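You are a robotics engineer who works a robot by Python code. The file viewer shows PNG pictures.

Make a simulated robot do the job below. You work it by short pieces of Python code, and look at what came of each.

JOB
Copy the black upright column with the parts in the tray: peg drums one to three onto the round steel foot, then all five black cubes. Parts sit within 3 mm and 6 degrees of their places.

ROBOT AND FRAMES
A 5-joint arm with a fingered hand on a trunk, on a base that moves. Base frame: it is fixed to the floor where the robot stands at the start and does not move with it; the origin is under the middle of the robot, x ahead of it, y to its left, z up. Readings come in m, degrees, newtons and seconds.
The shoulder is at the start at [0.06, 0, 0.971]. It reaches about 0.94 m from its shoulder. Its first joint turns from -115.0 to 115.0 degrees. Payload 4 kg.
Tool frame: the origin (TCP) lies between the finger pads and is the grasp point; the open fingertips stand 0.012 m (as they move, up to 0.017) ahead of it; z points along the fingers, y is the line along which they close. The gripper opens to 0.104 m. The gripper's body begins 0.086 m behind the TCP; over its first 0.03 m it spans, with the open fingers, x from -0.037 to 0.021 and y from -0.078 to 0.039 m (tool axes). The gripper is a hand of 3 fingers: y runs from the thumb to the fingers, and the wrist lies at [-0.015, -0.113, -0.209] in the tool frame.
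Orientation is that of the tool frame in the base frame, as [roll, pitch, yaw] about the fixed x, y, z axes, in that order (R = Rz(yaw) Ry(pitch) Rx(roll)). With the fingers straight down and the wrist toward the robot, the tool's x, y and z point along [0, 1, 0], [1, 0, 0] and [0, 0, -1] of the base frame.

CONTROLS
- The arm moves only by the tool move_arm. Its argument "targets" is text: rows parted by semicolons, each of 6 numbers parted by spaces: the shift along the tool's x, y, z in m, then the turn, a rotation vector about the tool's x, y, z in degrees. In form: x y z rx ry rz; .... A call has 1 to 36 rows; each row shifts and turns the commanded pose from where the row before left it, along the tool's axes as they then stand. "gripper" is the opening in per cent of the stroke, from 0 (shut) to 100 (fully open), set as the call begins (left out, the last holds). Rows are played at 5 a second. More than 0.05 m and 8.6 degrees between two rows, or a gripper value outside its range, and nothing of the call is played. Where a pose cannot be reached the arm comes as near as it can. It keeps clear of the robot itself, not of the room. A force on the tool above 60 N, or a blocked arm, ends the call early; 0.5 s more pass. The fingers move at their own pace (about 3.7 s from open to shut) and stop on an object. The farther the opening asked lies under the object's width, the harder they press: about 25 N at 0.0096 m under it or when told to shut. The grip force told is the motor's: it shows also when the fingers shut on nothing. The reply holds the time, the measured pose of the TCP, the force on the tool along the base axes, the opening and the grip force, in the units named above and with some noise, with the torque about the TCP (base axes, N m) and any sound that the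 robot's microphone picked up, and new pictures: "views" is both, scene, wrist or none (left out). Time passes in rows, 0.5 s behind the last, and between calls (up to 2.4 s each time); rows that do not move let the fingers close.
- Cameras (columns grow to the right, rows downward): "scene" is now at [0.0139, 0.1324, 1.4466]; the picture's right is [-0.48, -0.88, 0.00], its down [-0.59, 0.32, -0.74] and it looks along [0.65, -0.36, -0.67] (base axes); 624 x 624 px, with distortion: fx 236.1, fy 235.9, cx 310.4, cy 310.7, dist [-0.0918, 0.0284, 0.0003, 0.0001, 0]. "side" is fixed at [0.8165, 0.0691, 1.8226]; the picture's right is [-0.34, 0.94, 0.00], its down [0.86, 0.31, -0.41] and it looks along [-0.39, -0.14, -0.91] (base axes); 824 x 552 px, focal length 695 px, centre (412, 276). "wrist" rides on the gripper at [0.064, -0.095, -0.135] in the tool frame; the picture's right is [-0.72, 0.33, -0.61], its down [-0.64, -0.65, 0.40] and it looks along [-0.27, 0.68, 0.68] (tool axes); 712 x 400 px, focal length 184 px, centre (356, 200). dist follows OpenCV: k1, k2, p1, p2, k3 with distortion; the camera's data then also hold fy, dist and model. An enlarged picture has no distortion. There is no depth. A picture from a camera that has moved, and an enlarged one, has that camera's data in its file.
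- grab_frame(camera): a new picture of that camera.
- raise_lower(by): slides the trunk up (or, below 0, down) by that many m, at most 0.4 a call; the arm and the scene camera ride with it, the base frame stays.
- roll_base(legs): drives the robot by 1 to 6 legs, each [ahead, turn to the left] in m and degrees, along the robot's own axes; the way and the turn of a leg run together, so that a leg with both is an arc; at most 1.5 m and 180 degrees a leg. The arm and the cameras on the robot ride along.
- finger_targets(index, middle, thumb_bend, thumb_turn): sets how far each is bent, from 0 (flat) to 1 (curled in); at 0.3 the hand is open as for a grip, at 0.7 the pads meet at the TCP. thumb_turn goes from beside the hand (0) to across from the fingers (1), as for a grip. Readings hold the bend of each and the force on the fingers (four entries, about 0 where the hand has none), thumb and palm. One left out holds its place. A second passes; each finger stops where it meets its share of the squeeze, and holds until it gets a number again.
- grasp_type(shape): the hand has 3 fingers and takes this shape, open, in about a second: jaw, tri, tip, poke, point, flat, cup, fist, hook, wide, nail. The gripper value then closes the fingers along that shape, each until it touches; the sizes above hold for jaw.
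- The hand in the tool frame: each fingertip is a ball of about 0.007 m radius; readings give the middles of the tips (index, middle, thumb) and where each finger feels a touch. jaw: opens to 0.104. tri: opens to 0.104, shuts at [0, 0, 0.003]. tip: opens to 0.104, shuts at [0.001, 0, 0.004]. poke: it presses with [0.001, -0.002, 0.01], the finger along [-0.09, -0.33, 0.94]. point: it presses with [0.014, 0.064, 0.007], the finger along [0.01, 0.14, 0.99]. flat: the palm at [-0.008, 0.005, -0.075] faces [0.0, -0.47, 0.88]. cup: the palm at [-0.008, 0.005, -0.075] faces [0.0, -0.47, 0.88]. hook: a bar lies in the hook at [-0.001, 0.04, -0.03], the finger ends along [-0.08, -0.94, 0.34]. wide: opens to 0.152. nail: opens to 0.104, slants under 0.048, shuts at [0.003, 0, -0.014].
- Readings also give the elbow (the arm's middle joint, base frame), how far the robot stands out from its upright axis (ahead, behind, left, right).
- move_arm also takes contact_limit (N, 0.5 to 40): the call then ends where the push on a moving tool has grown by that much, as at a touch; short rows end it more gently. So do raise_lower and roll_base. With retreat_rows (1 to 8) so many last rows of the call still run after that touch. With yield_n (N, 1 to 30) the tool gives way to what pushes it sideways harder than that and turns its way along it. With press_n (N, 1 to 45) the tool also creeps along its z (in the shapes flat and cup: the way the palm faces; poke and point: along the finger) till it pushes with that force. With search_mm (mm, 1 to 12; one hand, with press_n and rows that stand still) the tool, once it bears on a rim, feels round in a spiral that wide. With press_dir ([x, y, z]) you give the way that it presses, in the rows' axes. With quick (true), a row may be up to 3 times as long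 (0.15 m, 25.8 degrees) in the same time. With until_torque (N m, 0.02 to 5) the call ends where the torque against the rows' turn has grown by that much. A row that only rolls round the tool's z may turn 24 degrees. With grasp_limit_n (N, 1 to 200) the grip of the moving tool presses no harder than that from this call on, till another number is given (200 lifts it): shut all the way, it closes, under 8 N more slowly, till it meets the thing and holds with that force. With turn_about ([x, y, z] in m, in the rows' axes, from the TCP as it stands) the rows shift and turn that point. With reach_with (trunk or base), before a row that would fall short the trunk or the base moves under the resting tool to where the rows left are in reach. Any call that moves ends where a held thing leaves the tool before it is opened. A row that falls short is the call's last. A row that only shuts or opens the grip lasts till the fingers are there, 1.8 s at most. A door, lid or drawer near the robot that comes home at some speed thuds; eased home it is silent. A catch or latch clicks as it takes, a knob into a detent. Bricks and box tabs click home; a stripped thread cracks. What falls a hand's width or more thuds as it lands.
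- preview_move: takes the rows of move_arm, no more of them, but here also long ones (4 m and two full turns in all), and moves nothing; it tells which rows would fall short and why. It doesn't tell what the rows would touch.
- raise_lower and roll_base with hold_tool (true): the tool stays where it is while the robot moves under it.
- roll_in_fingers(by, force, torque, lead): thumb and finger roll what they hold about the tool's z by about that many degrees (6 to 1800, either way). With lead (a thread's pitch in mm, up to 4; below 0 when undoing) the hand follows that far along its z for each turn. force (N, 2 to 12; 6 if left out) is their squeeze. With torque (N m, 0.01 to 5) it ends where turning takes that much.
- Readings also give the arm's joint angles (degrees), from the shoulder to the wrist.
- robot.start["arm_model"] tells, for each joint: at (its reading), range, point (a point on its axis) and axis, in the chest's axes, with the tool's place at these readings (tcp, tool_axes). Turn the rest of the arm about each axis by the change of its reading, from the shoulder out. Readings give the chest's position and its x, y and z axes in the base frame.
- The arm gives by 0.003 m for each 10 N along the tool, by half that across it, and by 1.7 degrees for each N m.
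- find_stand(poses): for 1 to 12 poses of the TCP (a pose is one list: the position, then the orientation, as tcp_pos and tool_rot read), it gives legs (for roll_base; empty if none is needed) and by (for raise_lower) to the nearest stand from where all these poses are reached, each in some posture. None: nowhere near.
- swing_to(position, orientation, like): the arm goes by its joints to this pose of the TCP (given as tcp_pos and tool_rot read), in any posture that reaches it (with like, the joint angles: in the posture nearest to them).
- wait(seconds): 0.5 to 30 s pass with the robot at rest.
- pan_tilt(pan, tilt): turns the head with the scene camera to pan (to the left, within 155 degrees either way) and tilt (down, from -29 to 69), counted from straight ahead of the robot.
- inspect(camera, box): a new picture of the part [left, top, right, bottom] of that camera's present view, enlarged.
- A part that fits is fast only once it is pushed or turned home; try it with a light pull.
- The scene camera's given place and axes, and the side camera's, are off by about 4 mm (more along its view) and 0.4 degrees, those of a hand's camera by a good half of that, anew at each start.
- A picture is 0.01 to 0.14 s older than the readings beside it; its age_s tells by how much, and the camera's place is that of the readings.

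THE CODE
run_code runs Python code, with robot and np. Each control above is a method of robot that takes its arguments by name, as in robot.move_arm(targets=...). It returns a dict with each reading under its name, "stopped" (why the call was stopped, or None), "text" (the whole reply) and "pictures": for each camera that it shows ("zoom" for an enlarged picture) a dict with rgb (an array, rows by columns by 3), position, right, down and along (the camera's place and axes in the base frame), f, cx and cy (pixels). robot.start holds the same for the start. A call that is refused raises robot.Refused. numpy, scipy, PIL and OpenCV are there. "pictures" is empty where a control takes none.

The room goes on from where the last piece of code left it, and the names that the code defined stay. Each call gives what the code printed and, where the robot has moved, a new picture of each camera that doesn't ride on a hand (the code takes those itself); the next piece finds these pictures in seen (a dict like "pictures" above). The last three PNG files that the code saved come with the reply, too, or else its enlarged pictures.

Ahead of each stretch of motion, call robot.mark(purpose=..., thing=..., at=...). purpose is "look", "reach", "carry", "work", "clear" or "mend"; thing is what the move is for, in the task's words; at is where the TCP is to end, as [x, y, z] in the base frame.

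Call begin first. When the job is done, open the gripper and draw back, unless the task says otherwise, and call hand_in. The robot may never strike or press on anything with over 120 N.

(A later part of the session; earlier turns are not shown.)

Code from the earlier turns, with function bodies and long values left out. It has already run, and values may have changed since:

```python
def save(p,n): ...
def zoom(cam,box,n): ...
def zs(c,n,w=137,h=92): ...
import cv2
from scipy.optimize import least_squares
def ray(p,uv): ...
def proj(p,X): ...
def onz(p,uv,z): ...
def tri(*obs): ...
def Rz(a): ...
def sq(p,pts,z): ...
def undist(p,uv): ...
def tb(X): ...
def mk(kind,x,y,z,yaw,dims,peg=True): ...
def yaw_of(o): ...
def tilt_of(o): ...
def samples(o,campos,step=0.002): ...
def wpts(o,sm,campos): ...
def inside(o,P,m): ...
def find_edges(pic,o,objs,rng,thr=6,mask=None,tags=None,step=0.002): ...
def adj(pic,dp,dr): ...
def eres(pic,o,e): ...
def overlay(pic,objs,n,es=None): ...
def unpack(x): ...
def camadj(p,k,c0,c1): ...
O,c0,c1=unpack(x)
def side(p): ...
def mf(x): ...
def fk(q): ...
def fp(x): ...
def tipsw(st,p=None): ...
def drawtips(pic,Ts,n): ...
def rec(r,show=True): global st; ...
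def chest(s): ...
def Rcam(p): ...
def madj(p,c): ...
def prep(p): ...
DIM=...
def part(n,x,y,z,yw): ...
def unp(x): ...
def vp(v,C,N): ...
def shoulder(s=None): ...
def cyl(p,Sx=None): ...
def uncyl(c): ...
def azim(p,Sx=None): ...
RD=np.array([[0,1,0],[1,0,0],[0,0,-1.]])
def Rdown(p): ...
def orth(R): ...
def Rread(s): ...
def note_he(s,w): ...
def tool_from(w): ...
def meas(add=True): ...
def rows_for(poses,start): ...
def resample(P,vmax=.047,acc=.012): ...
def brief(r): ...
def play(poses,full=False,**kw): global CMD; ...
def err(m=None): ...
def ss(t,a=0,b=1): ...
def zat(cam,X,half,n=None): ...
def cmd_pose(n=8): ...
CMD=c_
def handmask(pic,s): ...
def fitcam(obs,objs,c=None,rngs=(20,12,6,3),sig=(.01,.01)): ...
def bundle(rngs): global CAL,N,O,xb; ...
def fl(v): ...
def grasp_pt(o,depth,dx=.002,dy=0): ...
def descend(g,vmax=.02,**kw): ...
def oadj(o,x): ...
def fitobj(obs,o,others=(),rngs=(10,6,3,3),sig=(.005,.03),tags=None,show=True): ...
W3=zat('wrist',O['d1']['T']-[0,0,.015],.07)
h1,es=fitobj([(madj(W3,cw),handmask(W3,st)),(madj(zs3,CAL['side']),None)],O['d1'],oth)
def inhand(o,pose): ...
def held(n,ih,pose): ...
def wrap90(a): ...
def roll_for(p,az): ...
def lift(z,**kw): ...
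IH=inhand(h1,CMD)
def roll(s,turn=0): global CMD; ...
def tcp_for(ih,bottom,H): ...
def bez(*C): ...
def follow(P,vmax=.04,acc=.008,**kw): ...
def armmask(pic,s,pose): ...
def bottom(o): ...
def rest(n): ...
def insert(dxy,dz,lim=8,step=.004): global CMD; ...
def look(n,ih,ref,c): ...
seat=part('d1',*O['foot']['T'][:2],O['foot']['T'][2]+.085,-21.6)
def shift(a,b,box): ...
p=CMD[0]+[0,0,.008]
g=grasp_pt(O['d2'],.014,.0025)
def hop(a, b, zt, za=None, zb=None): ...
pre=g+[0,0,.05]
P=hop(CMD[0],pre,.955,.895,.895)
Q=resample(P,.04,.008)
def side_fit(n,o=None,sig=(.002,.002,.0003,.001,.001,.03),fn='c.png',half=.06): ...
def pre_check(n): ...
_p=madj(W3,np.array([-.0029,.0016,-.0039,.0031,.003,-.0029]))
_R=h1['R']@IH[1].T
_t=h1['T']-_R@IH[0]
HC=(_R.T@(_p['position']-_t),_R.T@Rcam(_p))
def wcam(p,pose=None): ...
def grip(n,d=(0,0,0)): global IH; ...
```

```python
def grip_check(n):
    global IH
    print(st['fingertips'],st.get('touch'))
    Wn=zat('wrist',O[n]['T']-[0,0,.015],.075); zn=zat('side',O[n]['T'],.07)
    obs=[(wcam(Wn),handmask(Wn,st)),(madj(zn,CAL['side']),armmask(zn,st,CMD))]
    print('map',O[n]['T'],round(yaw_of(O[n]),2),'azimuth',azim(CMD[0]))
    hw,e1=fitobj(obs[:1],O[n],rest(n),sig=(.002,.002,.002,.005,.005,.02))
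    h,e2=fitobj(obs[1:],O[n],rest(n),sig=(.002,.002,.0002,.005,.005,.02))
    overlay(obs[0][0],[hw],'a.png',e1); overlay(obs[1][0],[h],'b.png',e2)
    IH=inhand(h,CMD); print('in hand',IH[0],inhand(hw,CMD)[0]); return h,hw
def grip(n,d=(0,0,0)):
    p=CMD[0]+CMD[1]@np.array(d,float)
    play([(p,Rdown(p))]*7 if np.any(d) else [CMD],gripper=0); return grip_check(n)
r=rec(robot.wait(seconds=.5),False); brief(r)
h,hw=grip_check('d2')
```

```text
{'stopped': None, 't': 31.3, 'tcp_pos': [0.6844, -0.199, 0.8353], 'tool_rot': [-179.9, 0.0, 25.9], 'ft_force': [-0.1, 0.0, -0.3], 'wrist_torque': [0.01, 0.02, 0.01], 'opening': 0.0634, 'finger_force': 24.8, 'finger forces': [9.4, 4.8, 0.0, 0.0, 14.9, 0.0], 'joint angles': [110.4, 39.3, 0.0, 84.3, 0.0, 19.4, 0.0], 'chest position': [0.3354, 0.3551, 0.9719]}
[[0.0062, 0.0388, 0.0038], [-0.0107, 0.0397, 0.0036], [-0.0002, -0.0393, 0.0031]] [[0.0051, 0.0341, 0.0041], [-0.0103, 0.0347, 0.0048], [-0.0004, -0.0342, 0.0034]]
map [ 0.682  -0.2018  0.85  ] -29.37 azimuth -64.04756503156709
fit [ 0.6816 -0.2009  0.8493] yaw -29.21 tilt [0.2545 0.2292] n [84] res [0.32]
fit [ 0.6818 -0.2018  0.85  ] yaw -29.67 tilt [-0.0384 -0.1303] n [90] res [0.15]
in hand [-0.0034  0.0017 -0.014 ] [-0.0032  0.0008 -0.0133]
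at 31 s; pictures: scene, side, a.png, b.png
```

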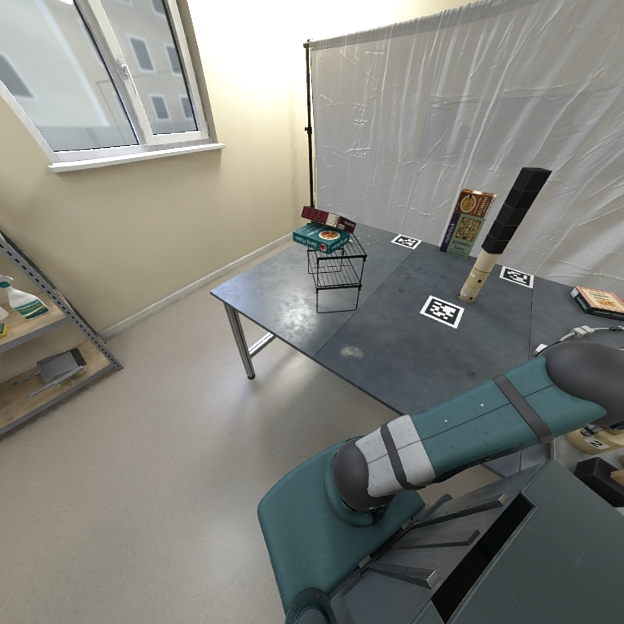

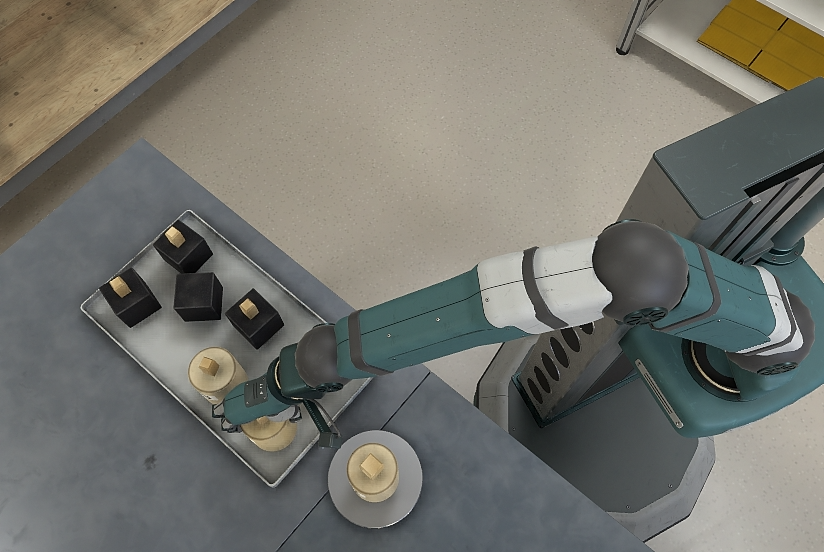

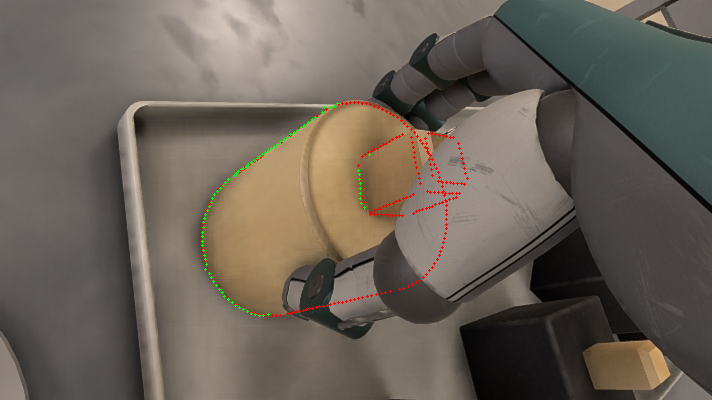

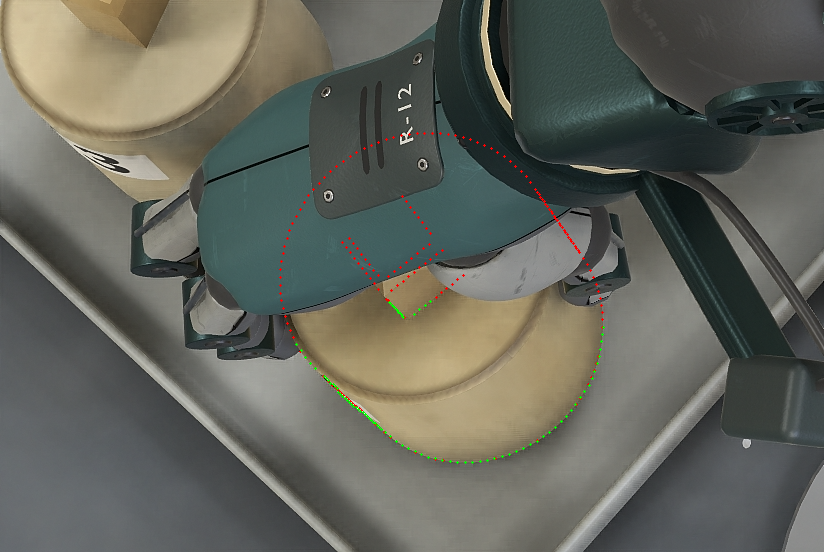

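```python
def plan_place(n,below,ytar,yheld):
    H=DIM[n][1]; az=azim(CMD[0])+ytar-yheld
    t=O[below]['T']-Rz(az)@RD@(IH[0]+IH[1]@[0,0,-H]); s=roll_for(t,az); print('azimuth',az,'target',t,'roll',s); return az,t,s
az,tgt,s_=plan_place('d2','d1',-22.1,-29.4)
robot.mark(purpose='carry',thing='drum two',at=fl(tgt))
hov=tgt+[0,0,.048]-chest(st)[1][:,0]*s_
a=CMD[0]
r=follow([a]+bez(a+[0,0,.04],np.r_[a[:2],hov[2]+.005],np.r_[(a[:2]*2+hov[:2])/3,hov[2]+.008],hov),.035,.006)
r=roll(s_)
print('azimuth at target',azim(tgt),'wanted',az)
def look(n,below,refs=()):
    h0=held(n,IH,CMD); Wn=wcam(zat('wrist',CMD[0]-[0,0,.035],.085)); zn=zat('side',CMD[0]-[0,0,.03],.07)
    ref=[below]+list(refs)
    c=fitcam([(Wn,O[k],handmask(Wn,st)) for k in ref],rest(n)+[h0],None,(10,6,3,3),(.0015,.002))
    obs=[(madj(Wn,c),handmask(Wn,st)),(madj(zn,CAL['side']),armmask(zn,st,CMD))]
    print('pred',h0['T'],round(yaw_of(h0),2),tilt_of(h0),'bottom-seat mm',(bottom(h0)-O[below]['T'])*1000); out=[]
    for ob,sg_,fn in((obs[:1],(.002,.01),'a.png'),(obs[1:],(.002,.002,.0005,.005,.005,.02),'b.png')):
        h,es=fitobj(ob,h0,[],sig=sg_); d=bottom(h)-O[below]['T']; print('  bottom-seat mm',d*1000); out.append(d)
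        overlay(ob[0][0],[h]+[O[k] for k in ref],fn,es)
    return out
d=look('d2','d1',['foot','cA'])
```

```text
azimuth -56.7475650315671 target [ 0.7006 -0.027   0.9286] roll 0.023070452185342698
{'stopped': None, 't': 34.5, 'tcp_pos': [0.6851, -0.0445, 0.9754], 'tool_rot': [-179.8, -0.2, 33.0], 'ft_force': [0.0, -0.2, -1.5], 'wrist_torque': [-0.01, 0.02, -0.01], 'opening': 0.0578, 'finger_force': 25.5, 'finger forces': [16.4, 8.9, 0.0, 0.0, 24.7, 0.1], 'joint angles': [103.2, 8.9, 0.0, 105.8, 0.0, 28.5, 0.2], 'chest position': [0.3354, 0.355, 0.9719]}
{'stopped': None, 't': 35.5, 'tcp_pos': [0.7018, -0.027, 0.9768], 'tool_rot': [-179.8, -0.2, 33.0], 'ft_force': [0.5, -0.3, -2.7], 'wrist_torque': [-0.02, 0.02, -0.01], 'opening': 0.0576, 'finger_force': 24.9, 'finger forces': [15.6, 9.8, 0.0, 0.0, 24.9, 0.0], 'joint angles': [103.2, 8.9, 0.0, 105.7, 0.0, 28.6, 0.2], 'chest position': [0.3525, 0.3741, 0.9704]}
rolled [ 0.0256  0.0008 -0.0015] heading 46.35331952380257 cmd-pred mm [-0.2307 -2.1515  2.0835] [0.2088 0.1507 0.242 ]
azimuth at target -56.986207302595815 wanted -56.7475650315671
fitcam [ 0.0057 -0.0013  0.0005 -0.0051 -0.0132  0.0069] 402 0.32350975274669763
pred [ 0.6996 -0.0301  0.9911] -22.62 [-0.0079 -0.3743] bottom-seat mm [ 0.9176  0.562  48.5296]
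fit [ 0.6977 -0.0311  0.9931] yaw -22.63 tilt [-0.3841 -0.0379] n [87] res [0.25]
  bottom-seat mm [-0.3779 -0.9982 50.5363]
fit [ 0.7009 -0.0279  0.9911] yaw -22.63 tilt [-0.0952 -0.39  ] n [53] res [1.05]
  bottom-seat mm [ 2.3948  2.7425 48.4652]
at 35 s; pictures: scene, side, a.png, b.png
```

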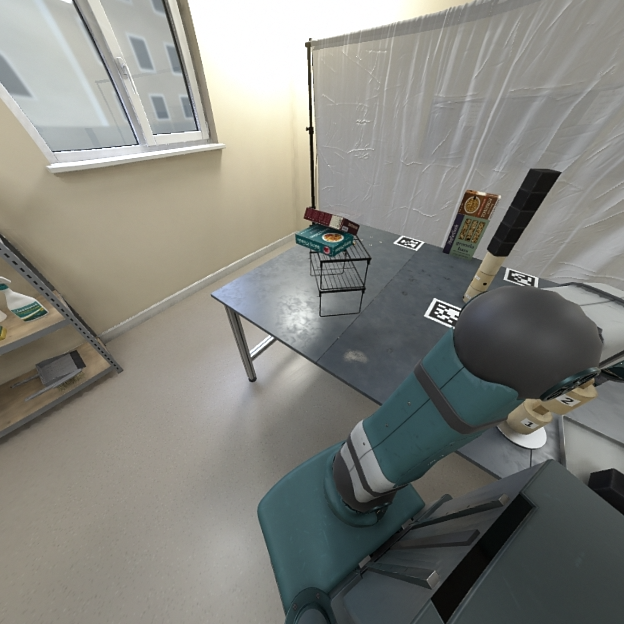

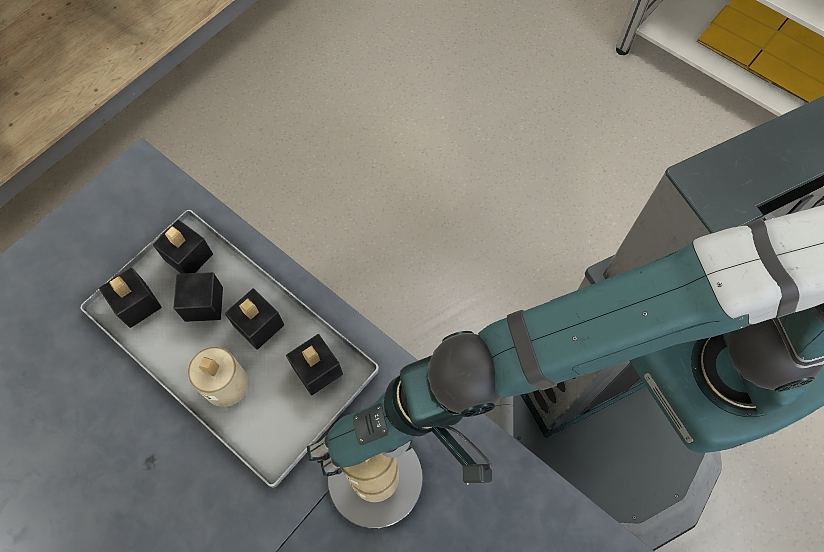

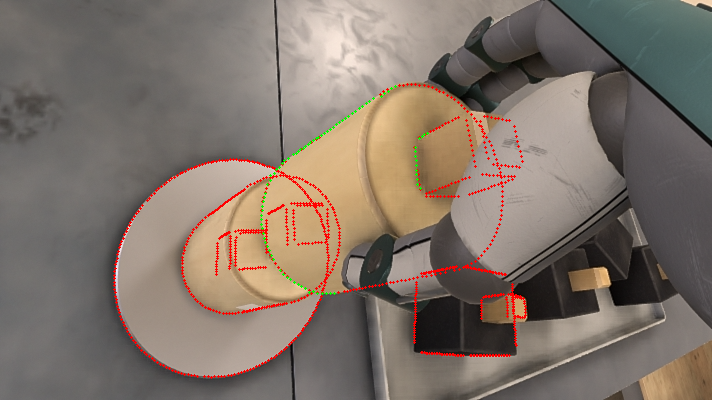

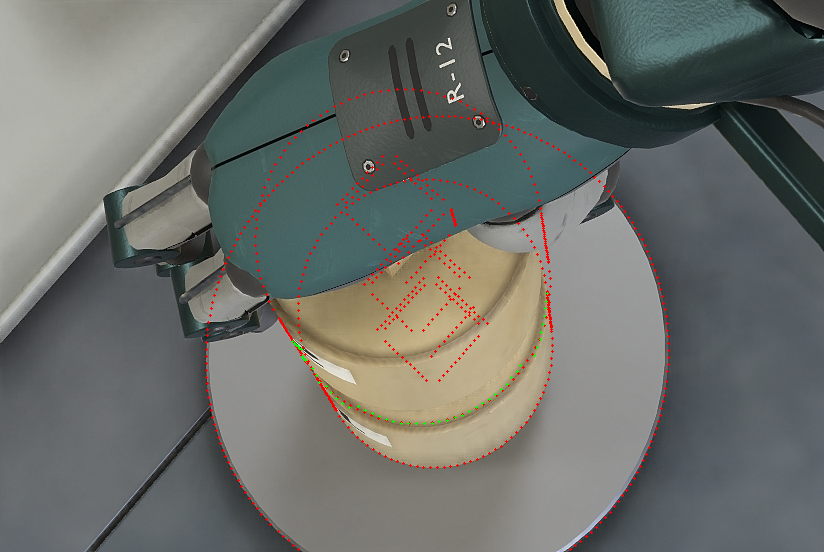

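```python
zn=zat('side',CMD[0]-[0,0,.06],.05,'a.png')
s9=madj(zat('scene',O['d1']['T']+[0,0,.02],.13),CAL['scene'])
h0=held('d2',IH,CMD)
overlay(s9,[O['d1'],h0],'b.png'); save(s9,'c.png')
```

```text
at 35 s; pictures: a.png, b.png, c.png
```

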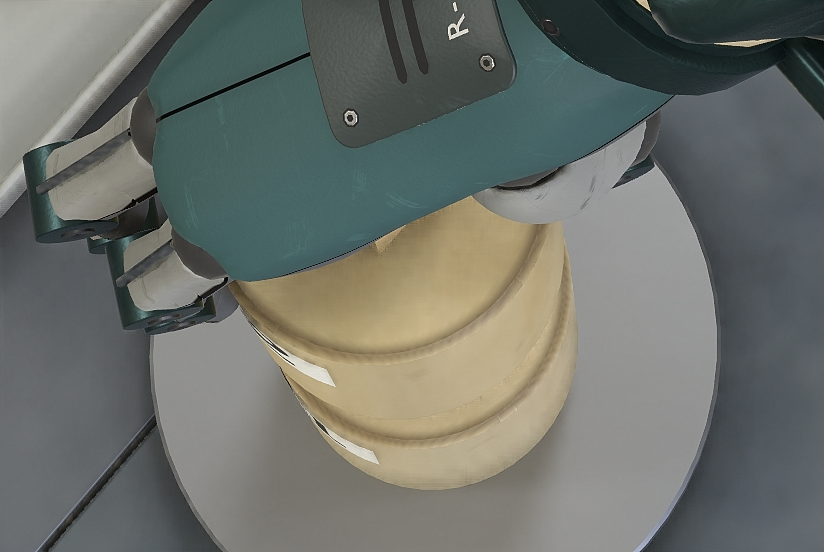

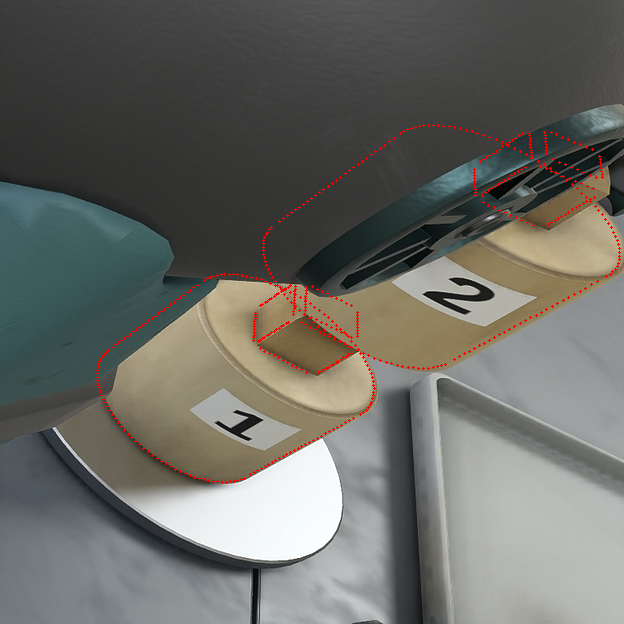

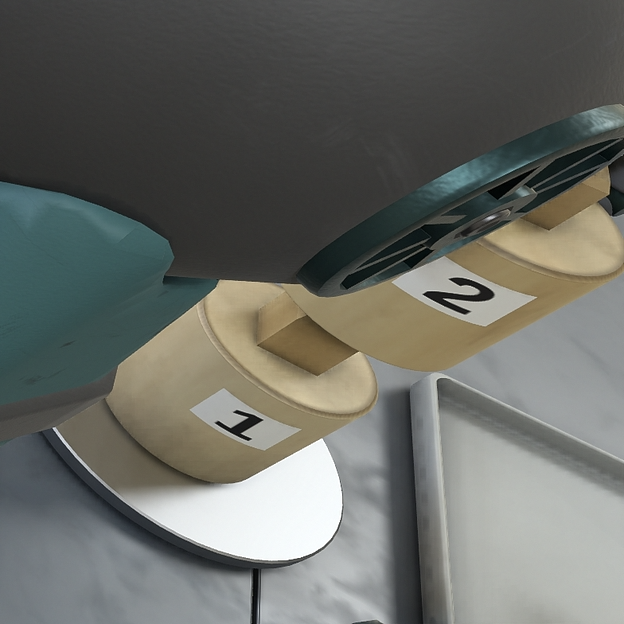

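```python
def polymask(poly,shape=(624,624)):
    M=np.zeros(shape,np.uint8); cv2.fillPoly(M,[np.array(poly)],1)
    return lambda P,uv: M[np.clip(uv[:,1],0,shape[0]-1).astype(int),np.clip(uv[:,0],0,shape[1]-1).astype(int)]>0
def joint(n,h0,vs,rngs=(6,4,3,3),sig=(.002,.002,.002,.005,.005,.01)):
    # vs: (picture, mask, reference names, camera sigma, search scale)
    x=np.zeros(6+6*len(vs)); oth=rest(n)
    for rng in rngs:
        h=oadj(h0,x[:6]); es=[]
        for i,(p,mk_,refs,sg_,thr) in enumerate(vs):
            q=madj(p,x[6+6*i:12+6*i])
            es.append([find_edges(q,o,oth+[h],rng,thr,mask=mk_) for o in [h]+[O[k] for k in refs]])
        def f(x):
            h=oadj(h0,x[:6]); e=[];pr=[x[:6]/sig]; k=max(.5,rng/5)
            for i,(p,mk_,refs,sg_,thr) in enumerate(vs):
                c=x[6+6*i:12+6*i]; q=madj(p,c); pr.append(c/np.repeat(sg_,3))
                e+=[eres(q,o,ee) for o,ee in zip([h]+[O[k_] for k_ in refs],es[i])]
            e=np.concatenate(e); return np.concatenate([.5*np.sign(e)*k*np.sqrt(np.log1p((e/k)**2))]+pr)
        x=least_squares(f,x,x_scale=([.001]*3+[.005]*3)*(1+len(vs))).x
    h=oadj(h0,x[:6])
    for i,(p,mk_,refs,sg_,thr) in enumerate(vs):
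        q=madj(p,x[6+6*i:12+6*i]); ob=[h]+[O[k] for k in refs]; overlay(q,ob,'abc'[i]+'.png',es[i])
        print(' view',i,x[6+6*i:12+6*i],[(len(e[1]),round(float(np.median(np.abs(eres(q,o,e)))),2)) for o,e in zip(ob,es[i]) if len(e[1])])
    print('held',h['T'],'yaw',round(yaw_of(h),2),'tilt',tilt_of(h)); return h
Wn=wcam(zat('wrist',CMD[0]-[0,0,.045],.07))
vs=[(Wn,handmask(Wn,st),['d1','cA'],(.0015,.003),6),(madj(zn,CAL['side']),armmask(zn,st,CMD),[],(1e-5,1e-5),3),(s9,polymask([(60,430),(120,400),(125,362),(222,288),(295,290),(320,305),(400,280),(520,232),(610,175),(624,175),(624,624),(60,624)]),['d1'],(.0015,.002),6)]
h=joint('d2',oadj(h0,np.array([-.0005,-.001,0,0,0,0])),vs); dd=bottom(h)-O['d1']['T']; print(dd*1000)
```

```text
view 0 [ 0.0002 -0.0006  0.0014 -0.0044 -0.0004  0.0037] [(79, 0.2), (110, 0.18), (132, 0.24)]
 view 1 [ 0.  0.  0. -0.  0. -0.] [(42, 1.06)]
 view 2 [-0.0002  0.0004  0.0006  0.0005 -0.0004  0.0001] [(89, 0.36), (134, 0.14)]
held [ 0.699  -0.0307  0.9911] yaw -22.54 tilt [ 0.0302 -0.3805]
[ 0.2156 -0.0455 48.5201]
at 35 s; pictures: a.png, b.png, c.png
```

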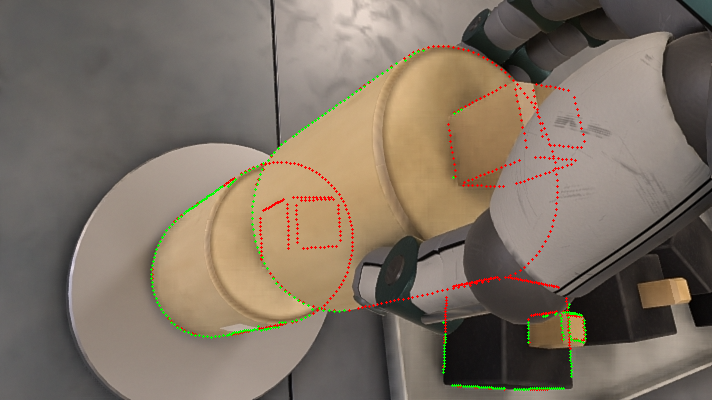

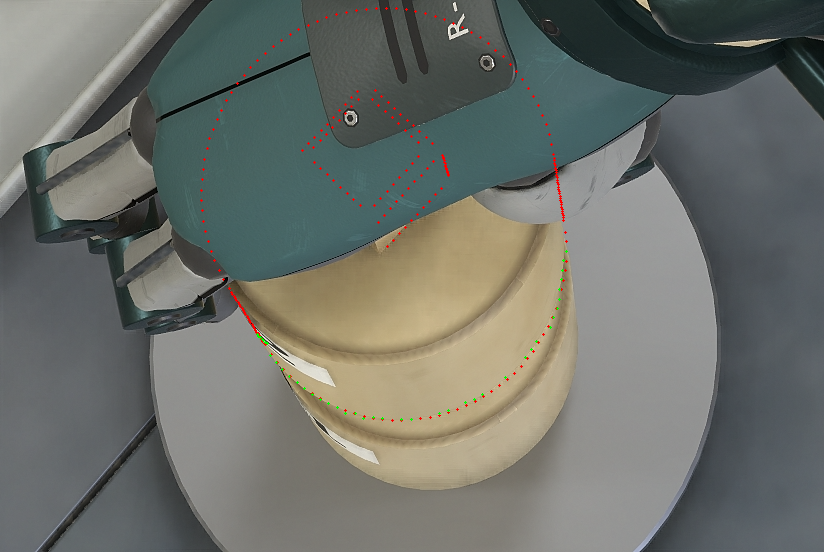

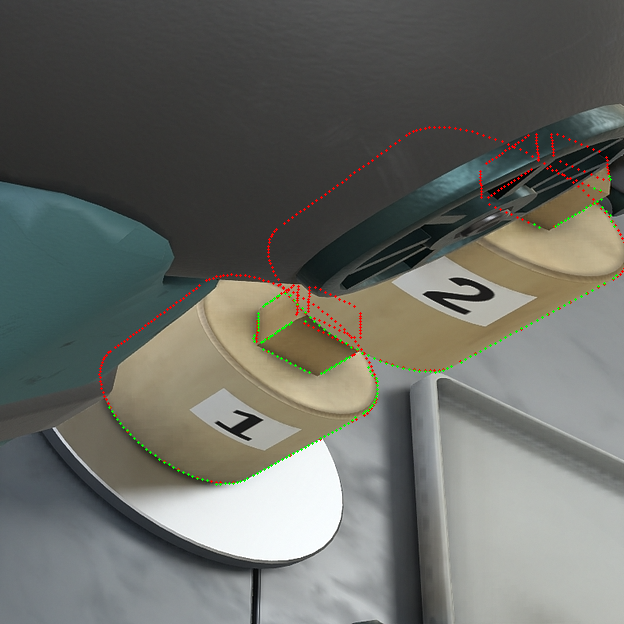

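```python
def seat_it(n,below,h,thing,lim=10,aim=None):
    global IH
    IH=inhand(h,CMD); T=O[below]['T'].copy()
    if aim is not None: T[:2]=aim
    t=tcp_for(IH,T,DIM[n][1]); print('shift mm',(t-CMD[0])*1000)
    robot.mark(purpose='carry',thing=thing,at=fl(t))
    r=insert((t-CMD[0])[:2],CMD[0][2]-t[2]+.005,lim=lim); print('left to go mm',(CMD[0][2]-t[2])*1000); return r
r=seat_it('d2','d1',h,'drum two')
seat=part('d2',*O['d1']['T'][:2],O['foot']['T'][2]+.17,-22.4)
s10=madj(zat('scene',O['d1']['T']+[0,0,.0],.13),CAL['scene']); overlay(s10,[O['d1'],seat],'a.png'); save(s10,'b.png')
zat('wrist',CMD[0]-[0,0,.045],.07,'c.png');
```

```text
shift mm [ -0.2397   0.348  -48.5343]
t: 39.1
tcp_pos: [0.7013, -0.0266, 0.9293]
tool_rot: [179.9, 0.0, 33.2]
ft_force: [-0.2, 0.2, 1.5]
wrist_torque: [0.06, 0.01, -0.01]
opening: 0.0574
finger_force: 25.0
shape: jaw
bend: [0.46, 0.45, 0.53, 1.0]
finger forces: [15.9, 9.5, 0.0, 0.0, 24.5, 0.0]
fingertips: [[0.0056, 0.0386, 0.0045], [-0.0117, 0.0397, 0.0036], [-0.0003, -0.038, 0.0022]]
touch: [[0.0048, 0.0338, 0.0041], [-0.0103, 0.0357, 0.0036], [-0.001, -0.0337, 0.0029]]
joint angles: [103.1, 11.9, 0.0, 110.4, 0.0, 20.7, 0.2]
elbow: [0.4517, 0.3296, 1.2913]
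joints allow a turn about the tool's z of: [0.0, 0.0]
trunk travel left (down, up): [-0.484, 0.506]
robot x, y, heading: [0.3542, 0.3723, 46.5]
stands out: [0.286, 0.286, 0.326, 0.597]
chest position: [0.352, 0.3738, 0.9704]
chest axes: [[0.6902, 0.7236, 0.0], [-0.7236, 0.6902, 0.0], [0.0, 0.0, 1.0]]
head pan, tilt: [-28.9, 42.3]
stopped in row 14: the force on the tool changed by as much as was asked; the commanded pose now lies on the row's line, as far along as the tool got
cmd now [ 0.7015 -0.0261  0.9284] went down 0.048765937754621125 of 0.05353428241859381
left to go mm -0.23165533602731436
at 39 s; pictures: scene, side, a.png, b.png, c.png
```

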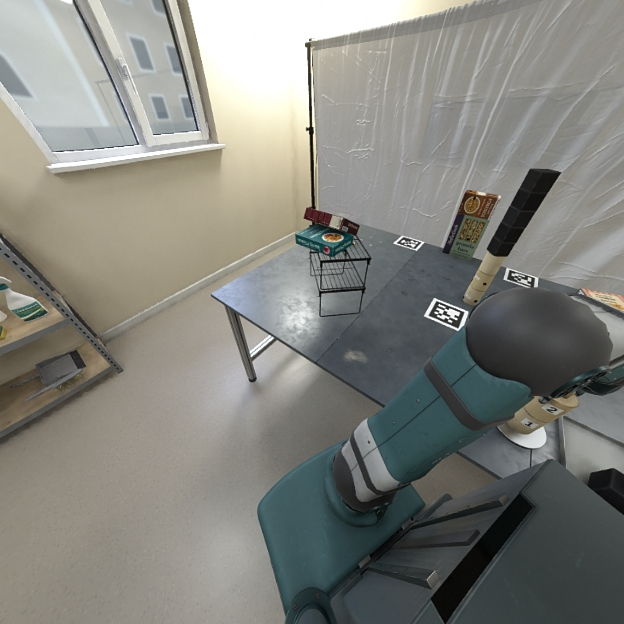

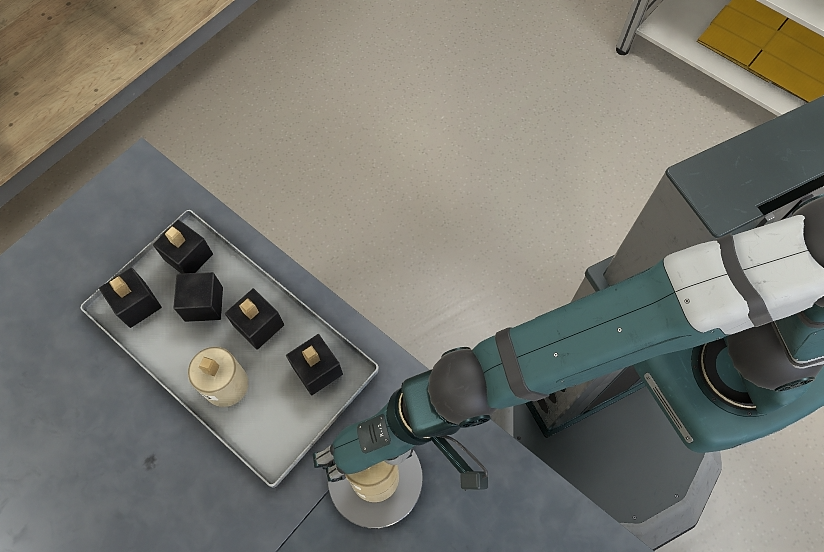

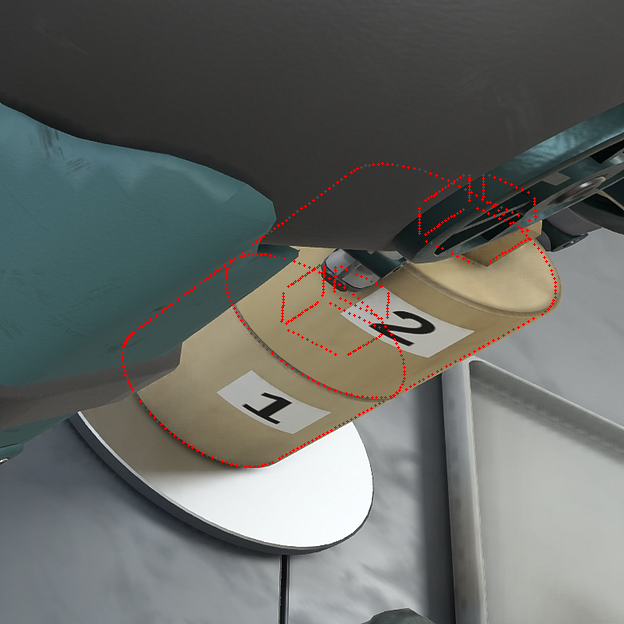

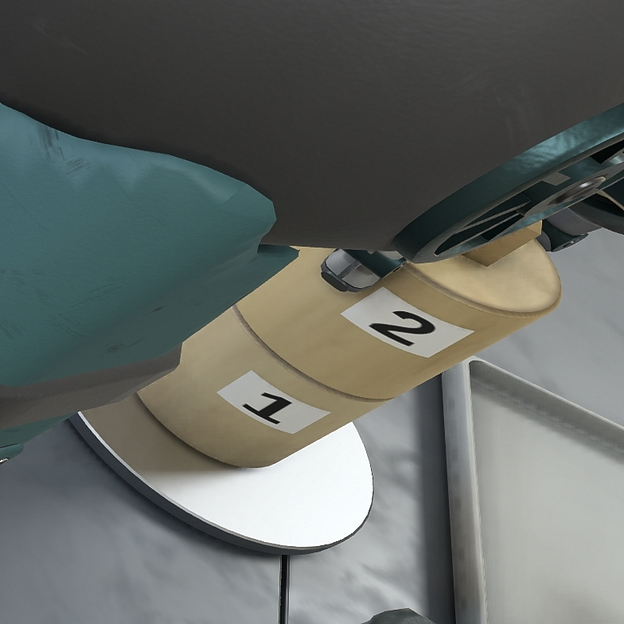

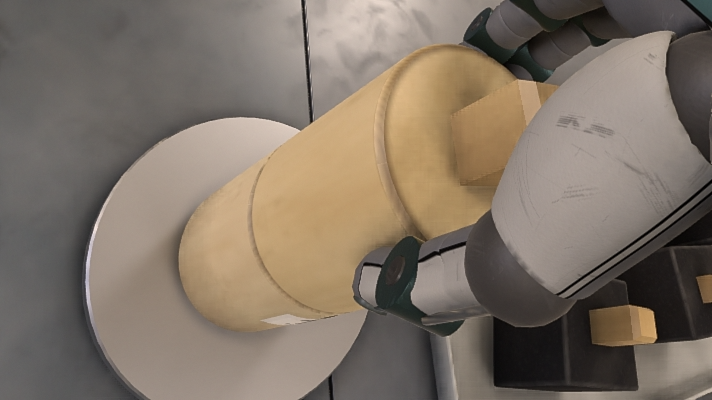

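```python
def release(n,thing,opening,up=.075):
    robot.mark(purpose='clear',thing=thing,at=fl(CMD[0]+[0,0,up]))
    r=play([CMD],gripper=opening)
    assert r['stopped'] is None and r['finger_force']<2 and r['opening']>2*DIM[n][0]+.006
    r=lift(CMD[0][2]+up); assert r['stopped'] is None
O['d2']=seat
release('d2','drum two',88)
az=-34.5; g=O['d3']['T']-[0,0,.014]+Rz(az)@RD@[.0028,-.0008,0]
robot.mark(purpose='reach',thing='drum three',at=fl(g))
s_=roll_for(g,az); print(s_); r=roll(s_); assert r['stopped'] is None
O['d2']=side_fit('d2'); q=side_fit('d3',fn=None); print(O['d3']['T'])
g=grasp_pt(O['d3'],.014,.0028,-.0008); a=CMD[0]
r=follow(bez(a,np.r_[g[:2],a[2]-.02],g+[0,0,.065])+[g],.04,.007)
pre_check('d3')
```

```text
{'stopped': None, 't': 40.4, 'tcp_pos': [0.7009, -0.0268, 0.9275], 'tool_rot': [179.8, 0.0, 33.2], 'ft_force': [0.9, 0.2, 0.1], 'wrist_torque': [0.04, 0.01, 0.05], 'opening': 0.0911, 'finger_force': 0.1, 'finger forces': [0.0, 0.0, 0.0, 0.1, 0.1, 0.0], 'joint angles': [103.1, 11.8, 0.0, 110.7, 0.0, 20.4, 0.2], 'chest position': [0.3521, 0.3738, 0.9704]}
{'stopped': None, 't': 42.0, 'tcp_pos': [0.7021, -0.0252, 1.0019], 'tool_rot': [179.8, 0.0, 33.2], 'ft_force': [0.0, 0.4, -1.1], 'wrist_torque': [-0.05, 0.01, -0.01], 'opening': 0.0905, 'finger_force': 0.0, 'finger forces': [0.1, 0.0, 0.1, 0.0, 0.1, 0.0], 'joint angles': [103.1, 7.4, 0.0, 103.3, 0.0, 32.1, 0.2], 'chest position': [0.3521, 0.3738, 0.9704]}
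-0.46683913075658756
{'stopped': None, 't': 44.8, 'tcp_pos': [0.3791, -0.3627, 1.003], 'tool_rot': [179.7, -0.1, 32.7], 'ft_force': [-0.1, -0.4, 0.0], 'wrist_torque': [0.01, 0.0, 0.03], 'opening': 0.0905, 'finger_force': 0.0, 'finger forces': [0.0, 0.0, 0.0, 0.0, 0.0, 0.0], 'joint angles': [103.1, 7.4, 0.0, 103.3, 0.0, 32.1, 0.2], 'chest position': [0.0301, 0.0392, 0.971]}
rolled [-0.4644  0.0021  0.0006] heading 45.98859850242602 cmd-pred mm [ 2.1097  0.3603 -0.9251] [-0.1457  0.1436  0.0926]
fit [ 0.6989 -0.0305  0.9428] yaw -22.09 tilt [-0.0059 -0.0261] n [209] res [0.28]
fit [ 0.6453 -0.3002  0.8502] yaw 0.64 tilt [-0.0432 -0.0956] n [254] res [0.23]
[ 0.6453 -0.3003  0.85  ]
{'stopped': None, 't': 48.2, 'tcp_pos': [0.6465, -0.2962, 0.8361], 'tool_rot': [179.9, 0.0, 55.3], 'ft_force': [0.1, 0.3, 0.0], 'wrist_torque': [-0.04, -0.03, 0.01], 'opening': 0.0905, 'finger_force': 0.0, 'finger forces': [0.0, 0.1, 0.0, 0.0, 0.1, 0.1], 'joint angles': [80.8, 41.5, 0.0, 80.3, 0.0, 21.1, 0.1], 'chest position': [0.0303, 0.0393, 0.971]}
fit [ 0.6445 -0.2995  0.8514] yaw 0.76 tilt [ 0.0082 -0.0003] n [91] res [0.15]
seen-map (tool axes) mm [ 0.2337 -1.089  -1.3969] in tool [ -2.5695  -0.3004 -15.3969]
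at 48 s; pictures: scene, side, c.png, a.png, b.png
```

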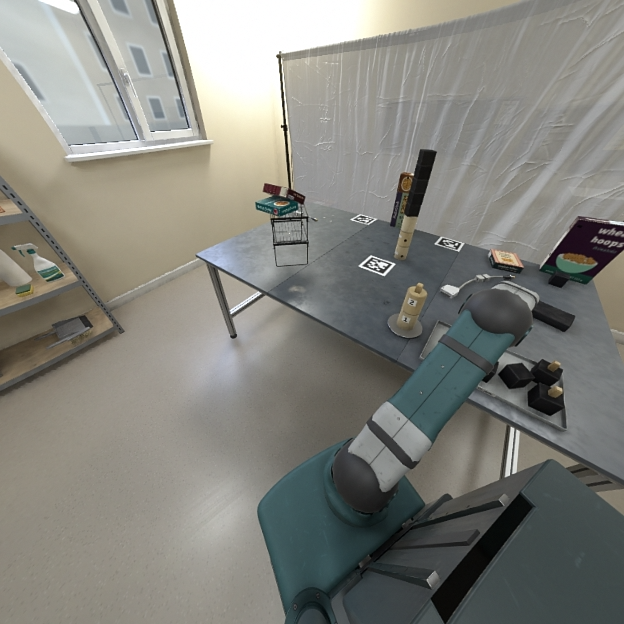

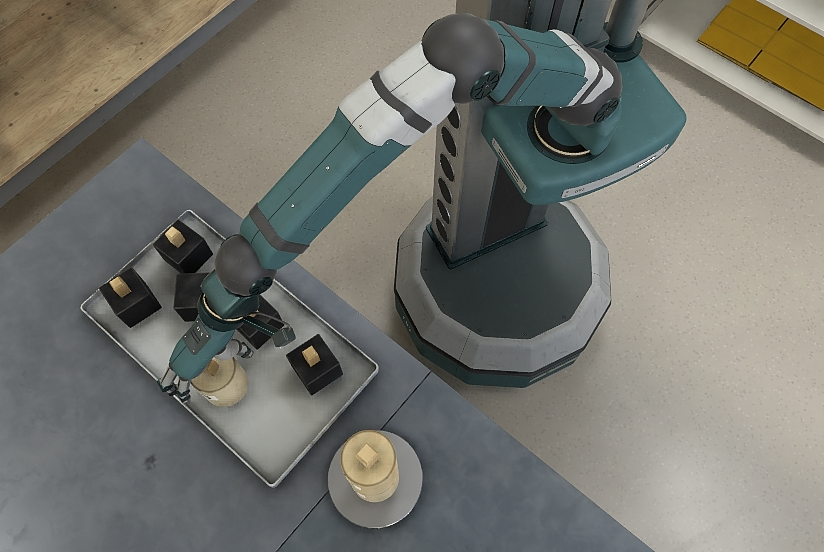

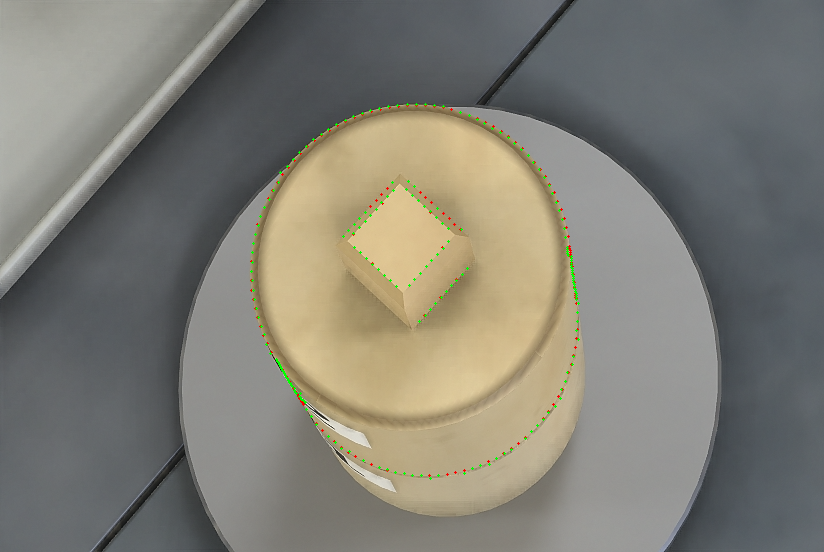

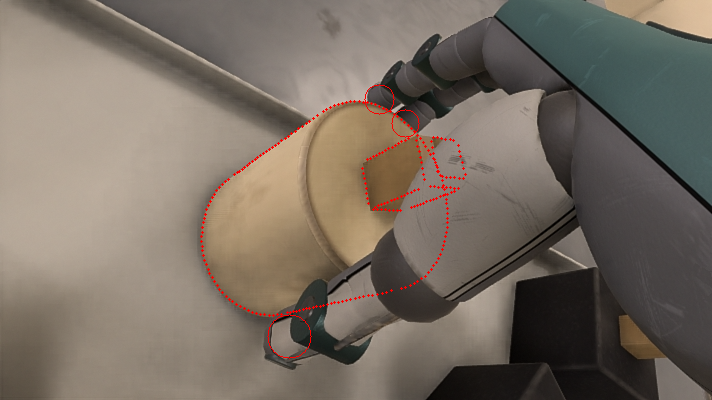

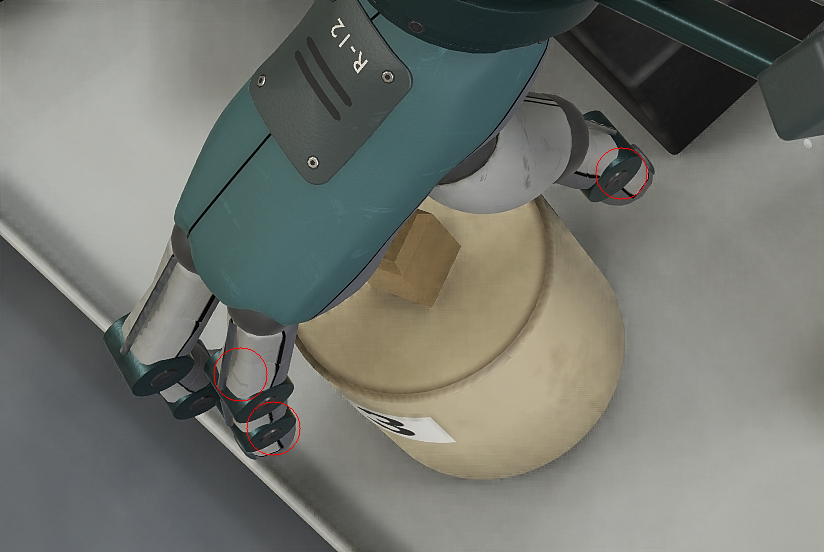

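```python
robot.mark(purpose='reach',thing='drum three',at=fl(g))
h,hw=grip('d3')
az,tgt,s_=plan_place('d3','d2',-22.2,.5*(yaw_of(h)+yaw_of(hw)))
```

```text
{'stopped': None, 't': 49.9, 'tcp_pos': [0.6465, -0.2962, 0.8362], 'tool_rot': [179.9, 0.0, 55.3], 'ft_force': [-0.3, 0.4, 0.7], 'wrist_torque': [0.04, 0.06, -0.01], 'opening': 0.0593, 'finger_force': 25.6, 'finger forces': [14.9, 8.6, 0.0, 0.1, 24.0, 0.0], 'joint angles': [80.8, 41.5, 0.0, 80.3, 0.0, 21.1, 0.1], 'chest position': [0.0303, 0.0392, 0.971]}
[[0.0055, 0.0383, 0.0035], [-0.0116, 0.0403, 0.0041], [-0.0003, -0.0375, 0.003]] [[0.005, 0.0358, 0.0042], [-0.0099, 0.0365, 0.004], [-0.0001, -0.0333, 0.0032]]
map [ 0.6453 -0.3003  0.85  ] 0.78 azimuth -34.73376608030035
fit [ 0.646  -0.3007  0.8509] yaw 0.82 tilt [-0.0125 -0.095 ] n [87] res [0.16]
fit [ 0.6466 -0.3013  0.85  ] yaw 0.81 tilt [-0.0951 -0.1747] n [97] res [0.13]
in hand [-0.0029  0.0024 -0.014 ] [-0.0027  0.0017 -0.0149]
azimuth -57.74733210702008 target [ 0.6998 -0.0271  1.0138] roll 0.4710417495459013
at 50 s; pictures: scene, side, a.png, b.png
```

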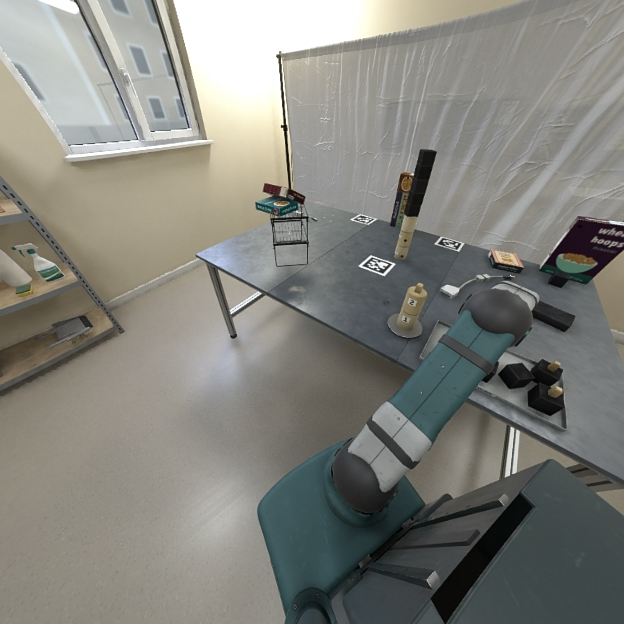

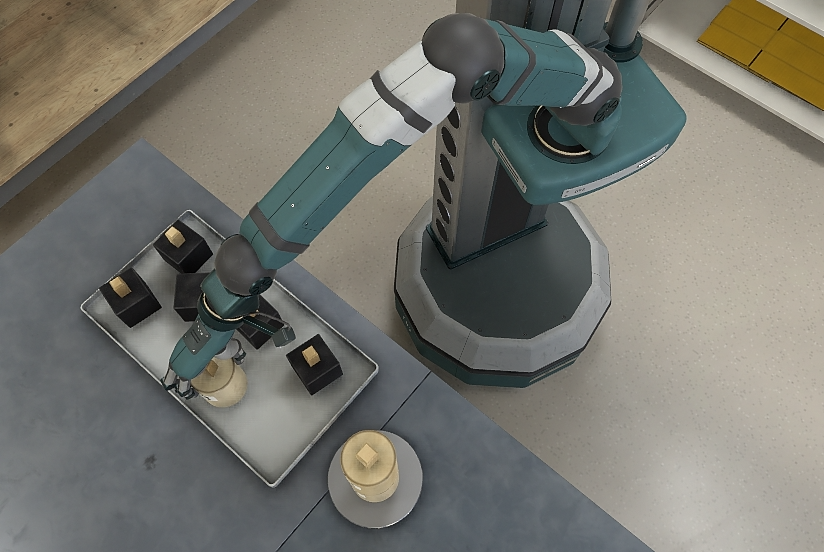

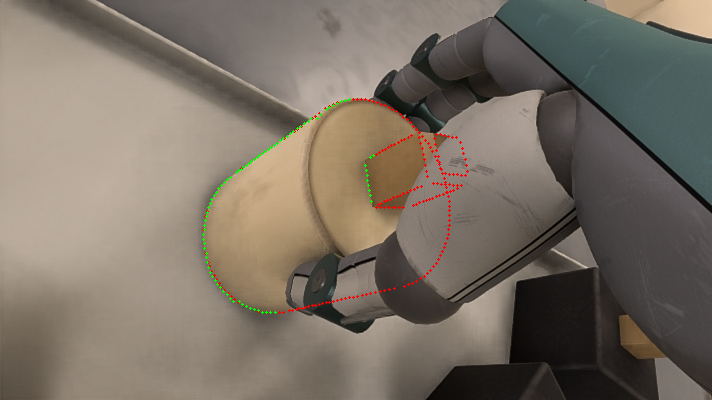

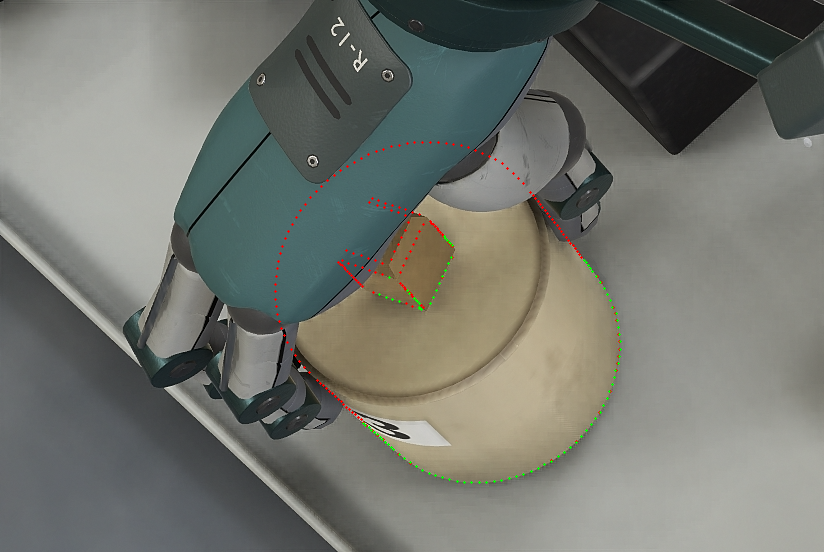

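```python
robot.mark(purpose='carry',thing='drum three',at=fl(tgt))
hov=tgt+[0,0,.058]-chest(st)[1][:,0]*s_
a=CMD[0]
r=follow([a]+bez(a+[0,0,.06],np.r_[a[:2],hov[2]-.02],hov),.045,.007); assert r['stopped'] is None
r=roll(s_/.992); assert r['stopped'] is None
print('azimuth at target',azim(tgt),'wanted',az)
t=tcp_for(IH,O['d2']['T'],.085); print('off mm',(t-CMD[0])*1000)
r=descend(t+[0,0,.040],.01)
h0=held('d3',IH,CMD)
Wn=wcam(zat('wrist',CMD[0]-[0,0,.045],.07)); zn=madj(zat('side',CMD[0]-[0,0,.06],.05),CAL['side']); s9=madj(zat('scene',O['d2']['T']+[0,0,.02],.13),CAL['scene'])
for p,f_ in((Wn,'a.png'),(zn,'b.png'),(s9,'c.png')): overlay(p,[h0,O['d2']],f_)
```

```text
{'stopped': None, 't': 53.9, 'tcp_pos': [0.3728, -0.3649, 1.0715], 'tool_rot': [179.8, 0.0, 32.2], 'ft_force': [-0.4, -0.7, -1.8], 'wrist_torque': [-0.01, -0.03, 0.02], 'opening': 0.0581, 'finger_force': 24.8, 'finger forces': [16.2, 9.4, 0.1, 0.1, 24.9, 0.0], 'joint angles': [103.8, 5.3, 0.0, 94.7, 0.0, 42.9, 0.0], 'chest position': [0.0303, 0.0392, 0.971]}
{'stopped': None, 't': 56.9, 'tcp_pos': [0.7164, -0.0042, 1.0708], 'tool_rot': [179.9, 0.0, 32.8], 'ft_force': [-0.6, -0.9, -2.0], 'wrist_torque': [0.01, -0.01, -0.01], 'opening': 0.0573, 'finger_force': 24.8, 'finger forces': [16.5, 9.7, 0.0, 0.0, 25.3, 0.0], 'joint angles': [103.9, 5.3, 0.0, 94.7, 0.0, 42.9, 0.0], 'chest position': [0.3717, 0.3959, 0.9701]}
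rolled [ 0.4937  0.0022 -0.0009] heading 46.6775377998396 cmd-pred mm [-0.3011  1.7119  0.6259] [-0.085  -0.0434  0.1145]
azimuth at target -59.9806065196951 wanted -57.74733210702008
off mm [-18.4819 -23.6842 -57.699 ]
{'stopped': None, 't': 58.7, 'tcp_pos': [0.6991, -0.0272, 1.0546], 'tool_rot': [-180.0, 0.1, 30.0], 'ft_force': [0.8, 0.4, -1.8], 'wrist_torque': [-0.02, -0.01, -0.02], 'opening': 0.0573, 'finger_force': 24.9, 'finger forces': [16.4, 9.7, 0.0, 0.0, 25.4, 0.0], 'joint angles': [106.8, 7.3, 0.0, 94.9, 0.0, 40.8, -0.2], 'chest position': [0.3719, 0.3961, 0.9701]}
at 59 s; pictures: scene, side, a.png, b.png, c.png
```

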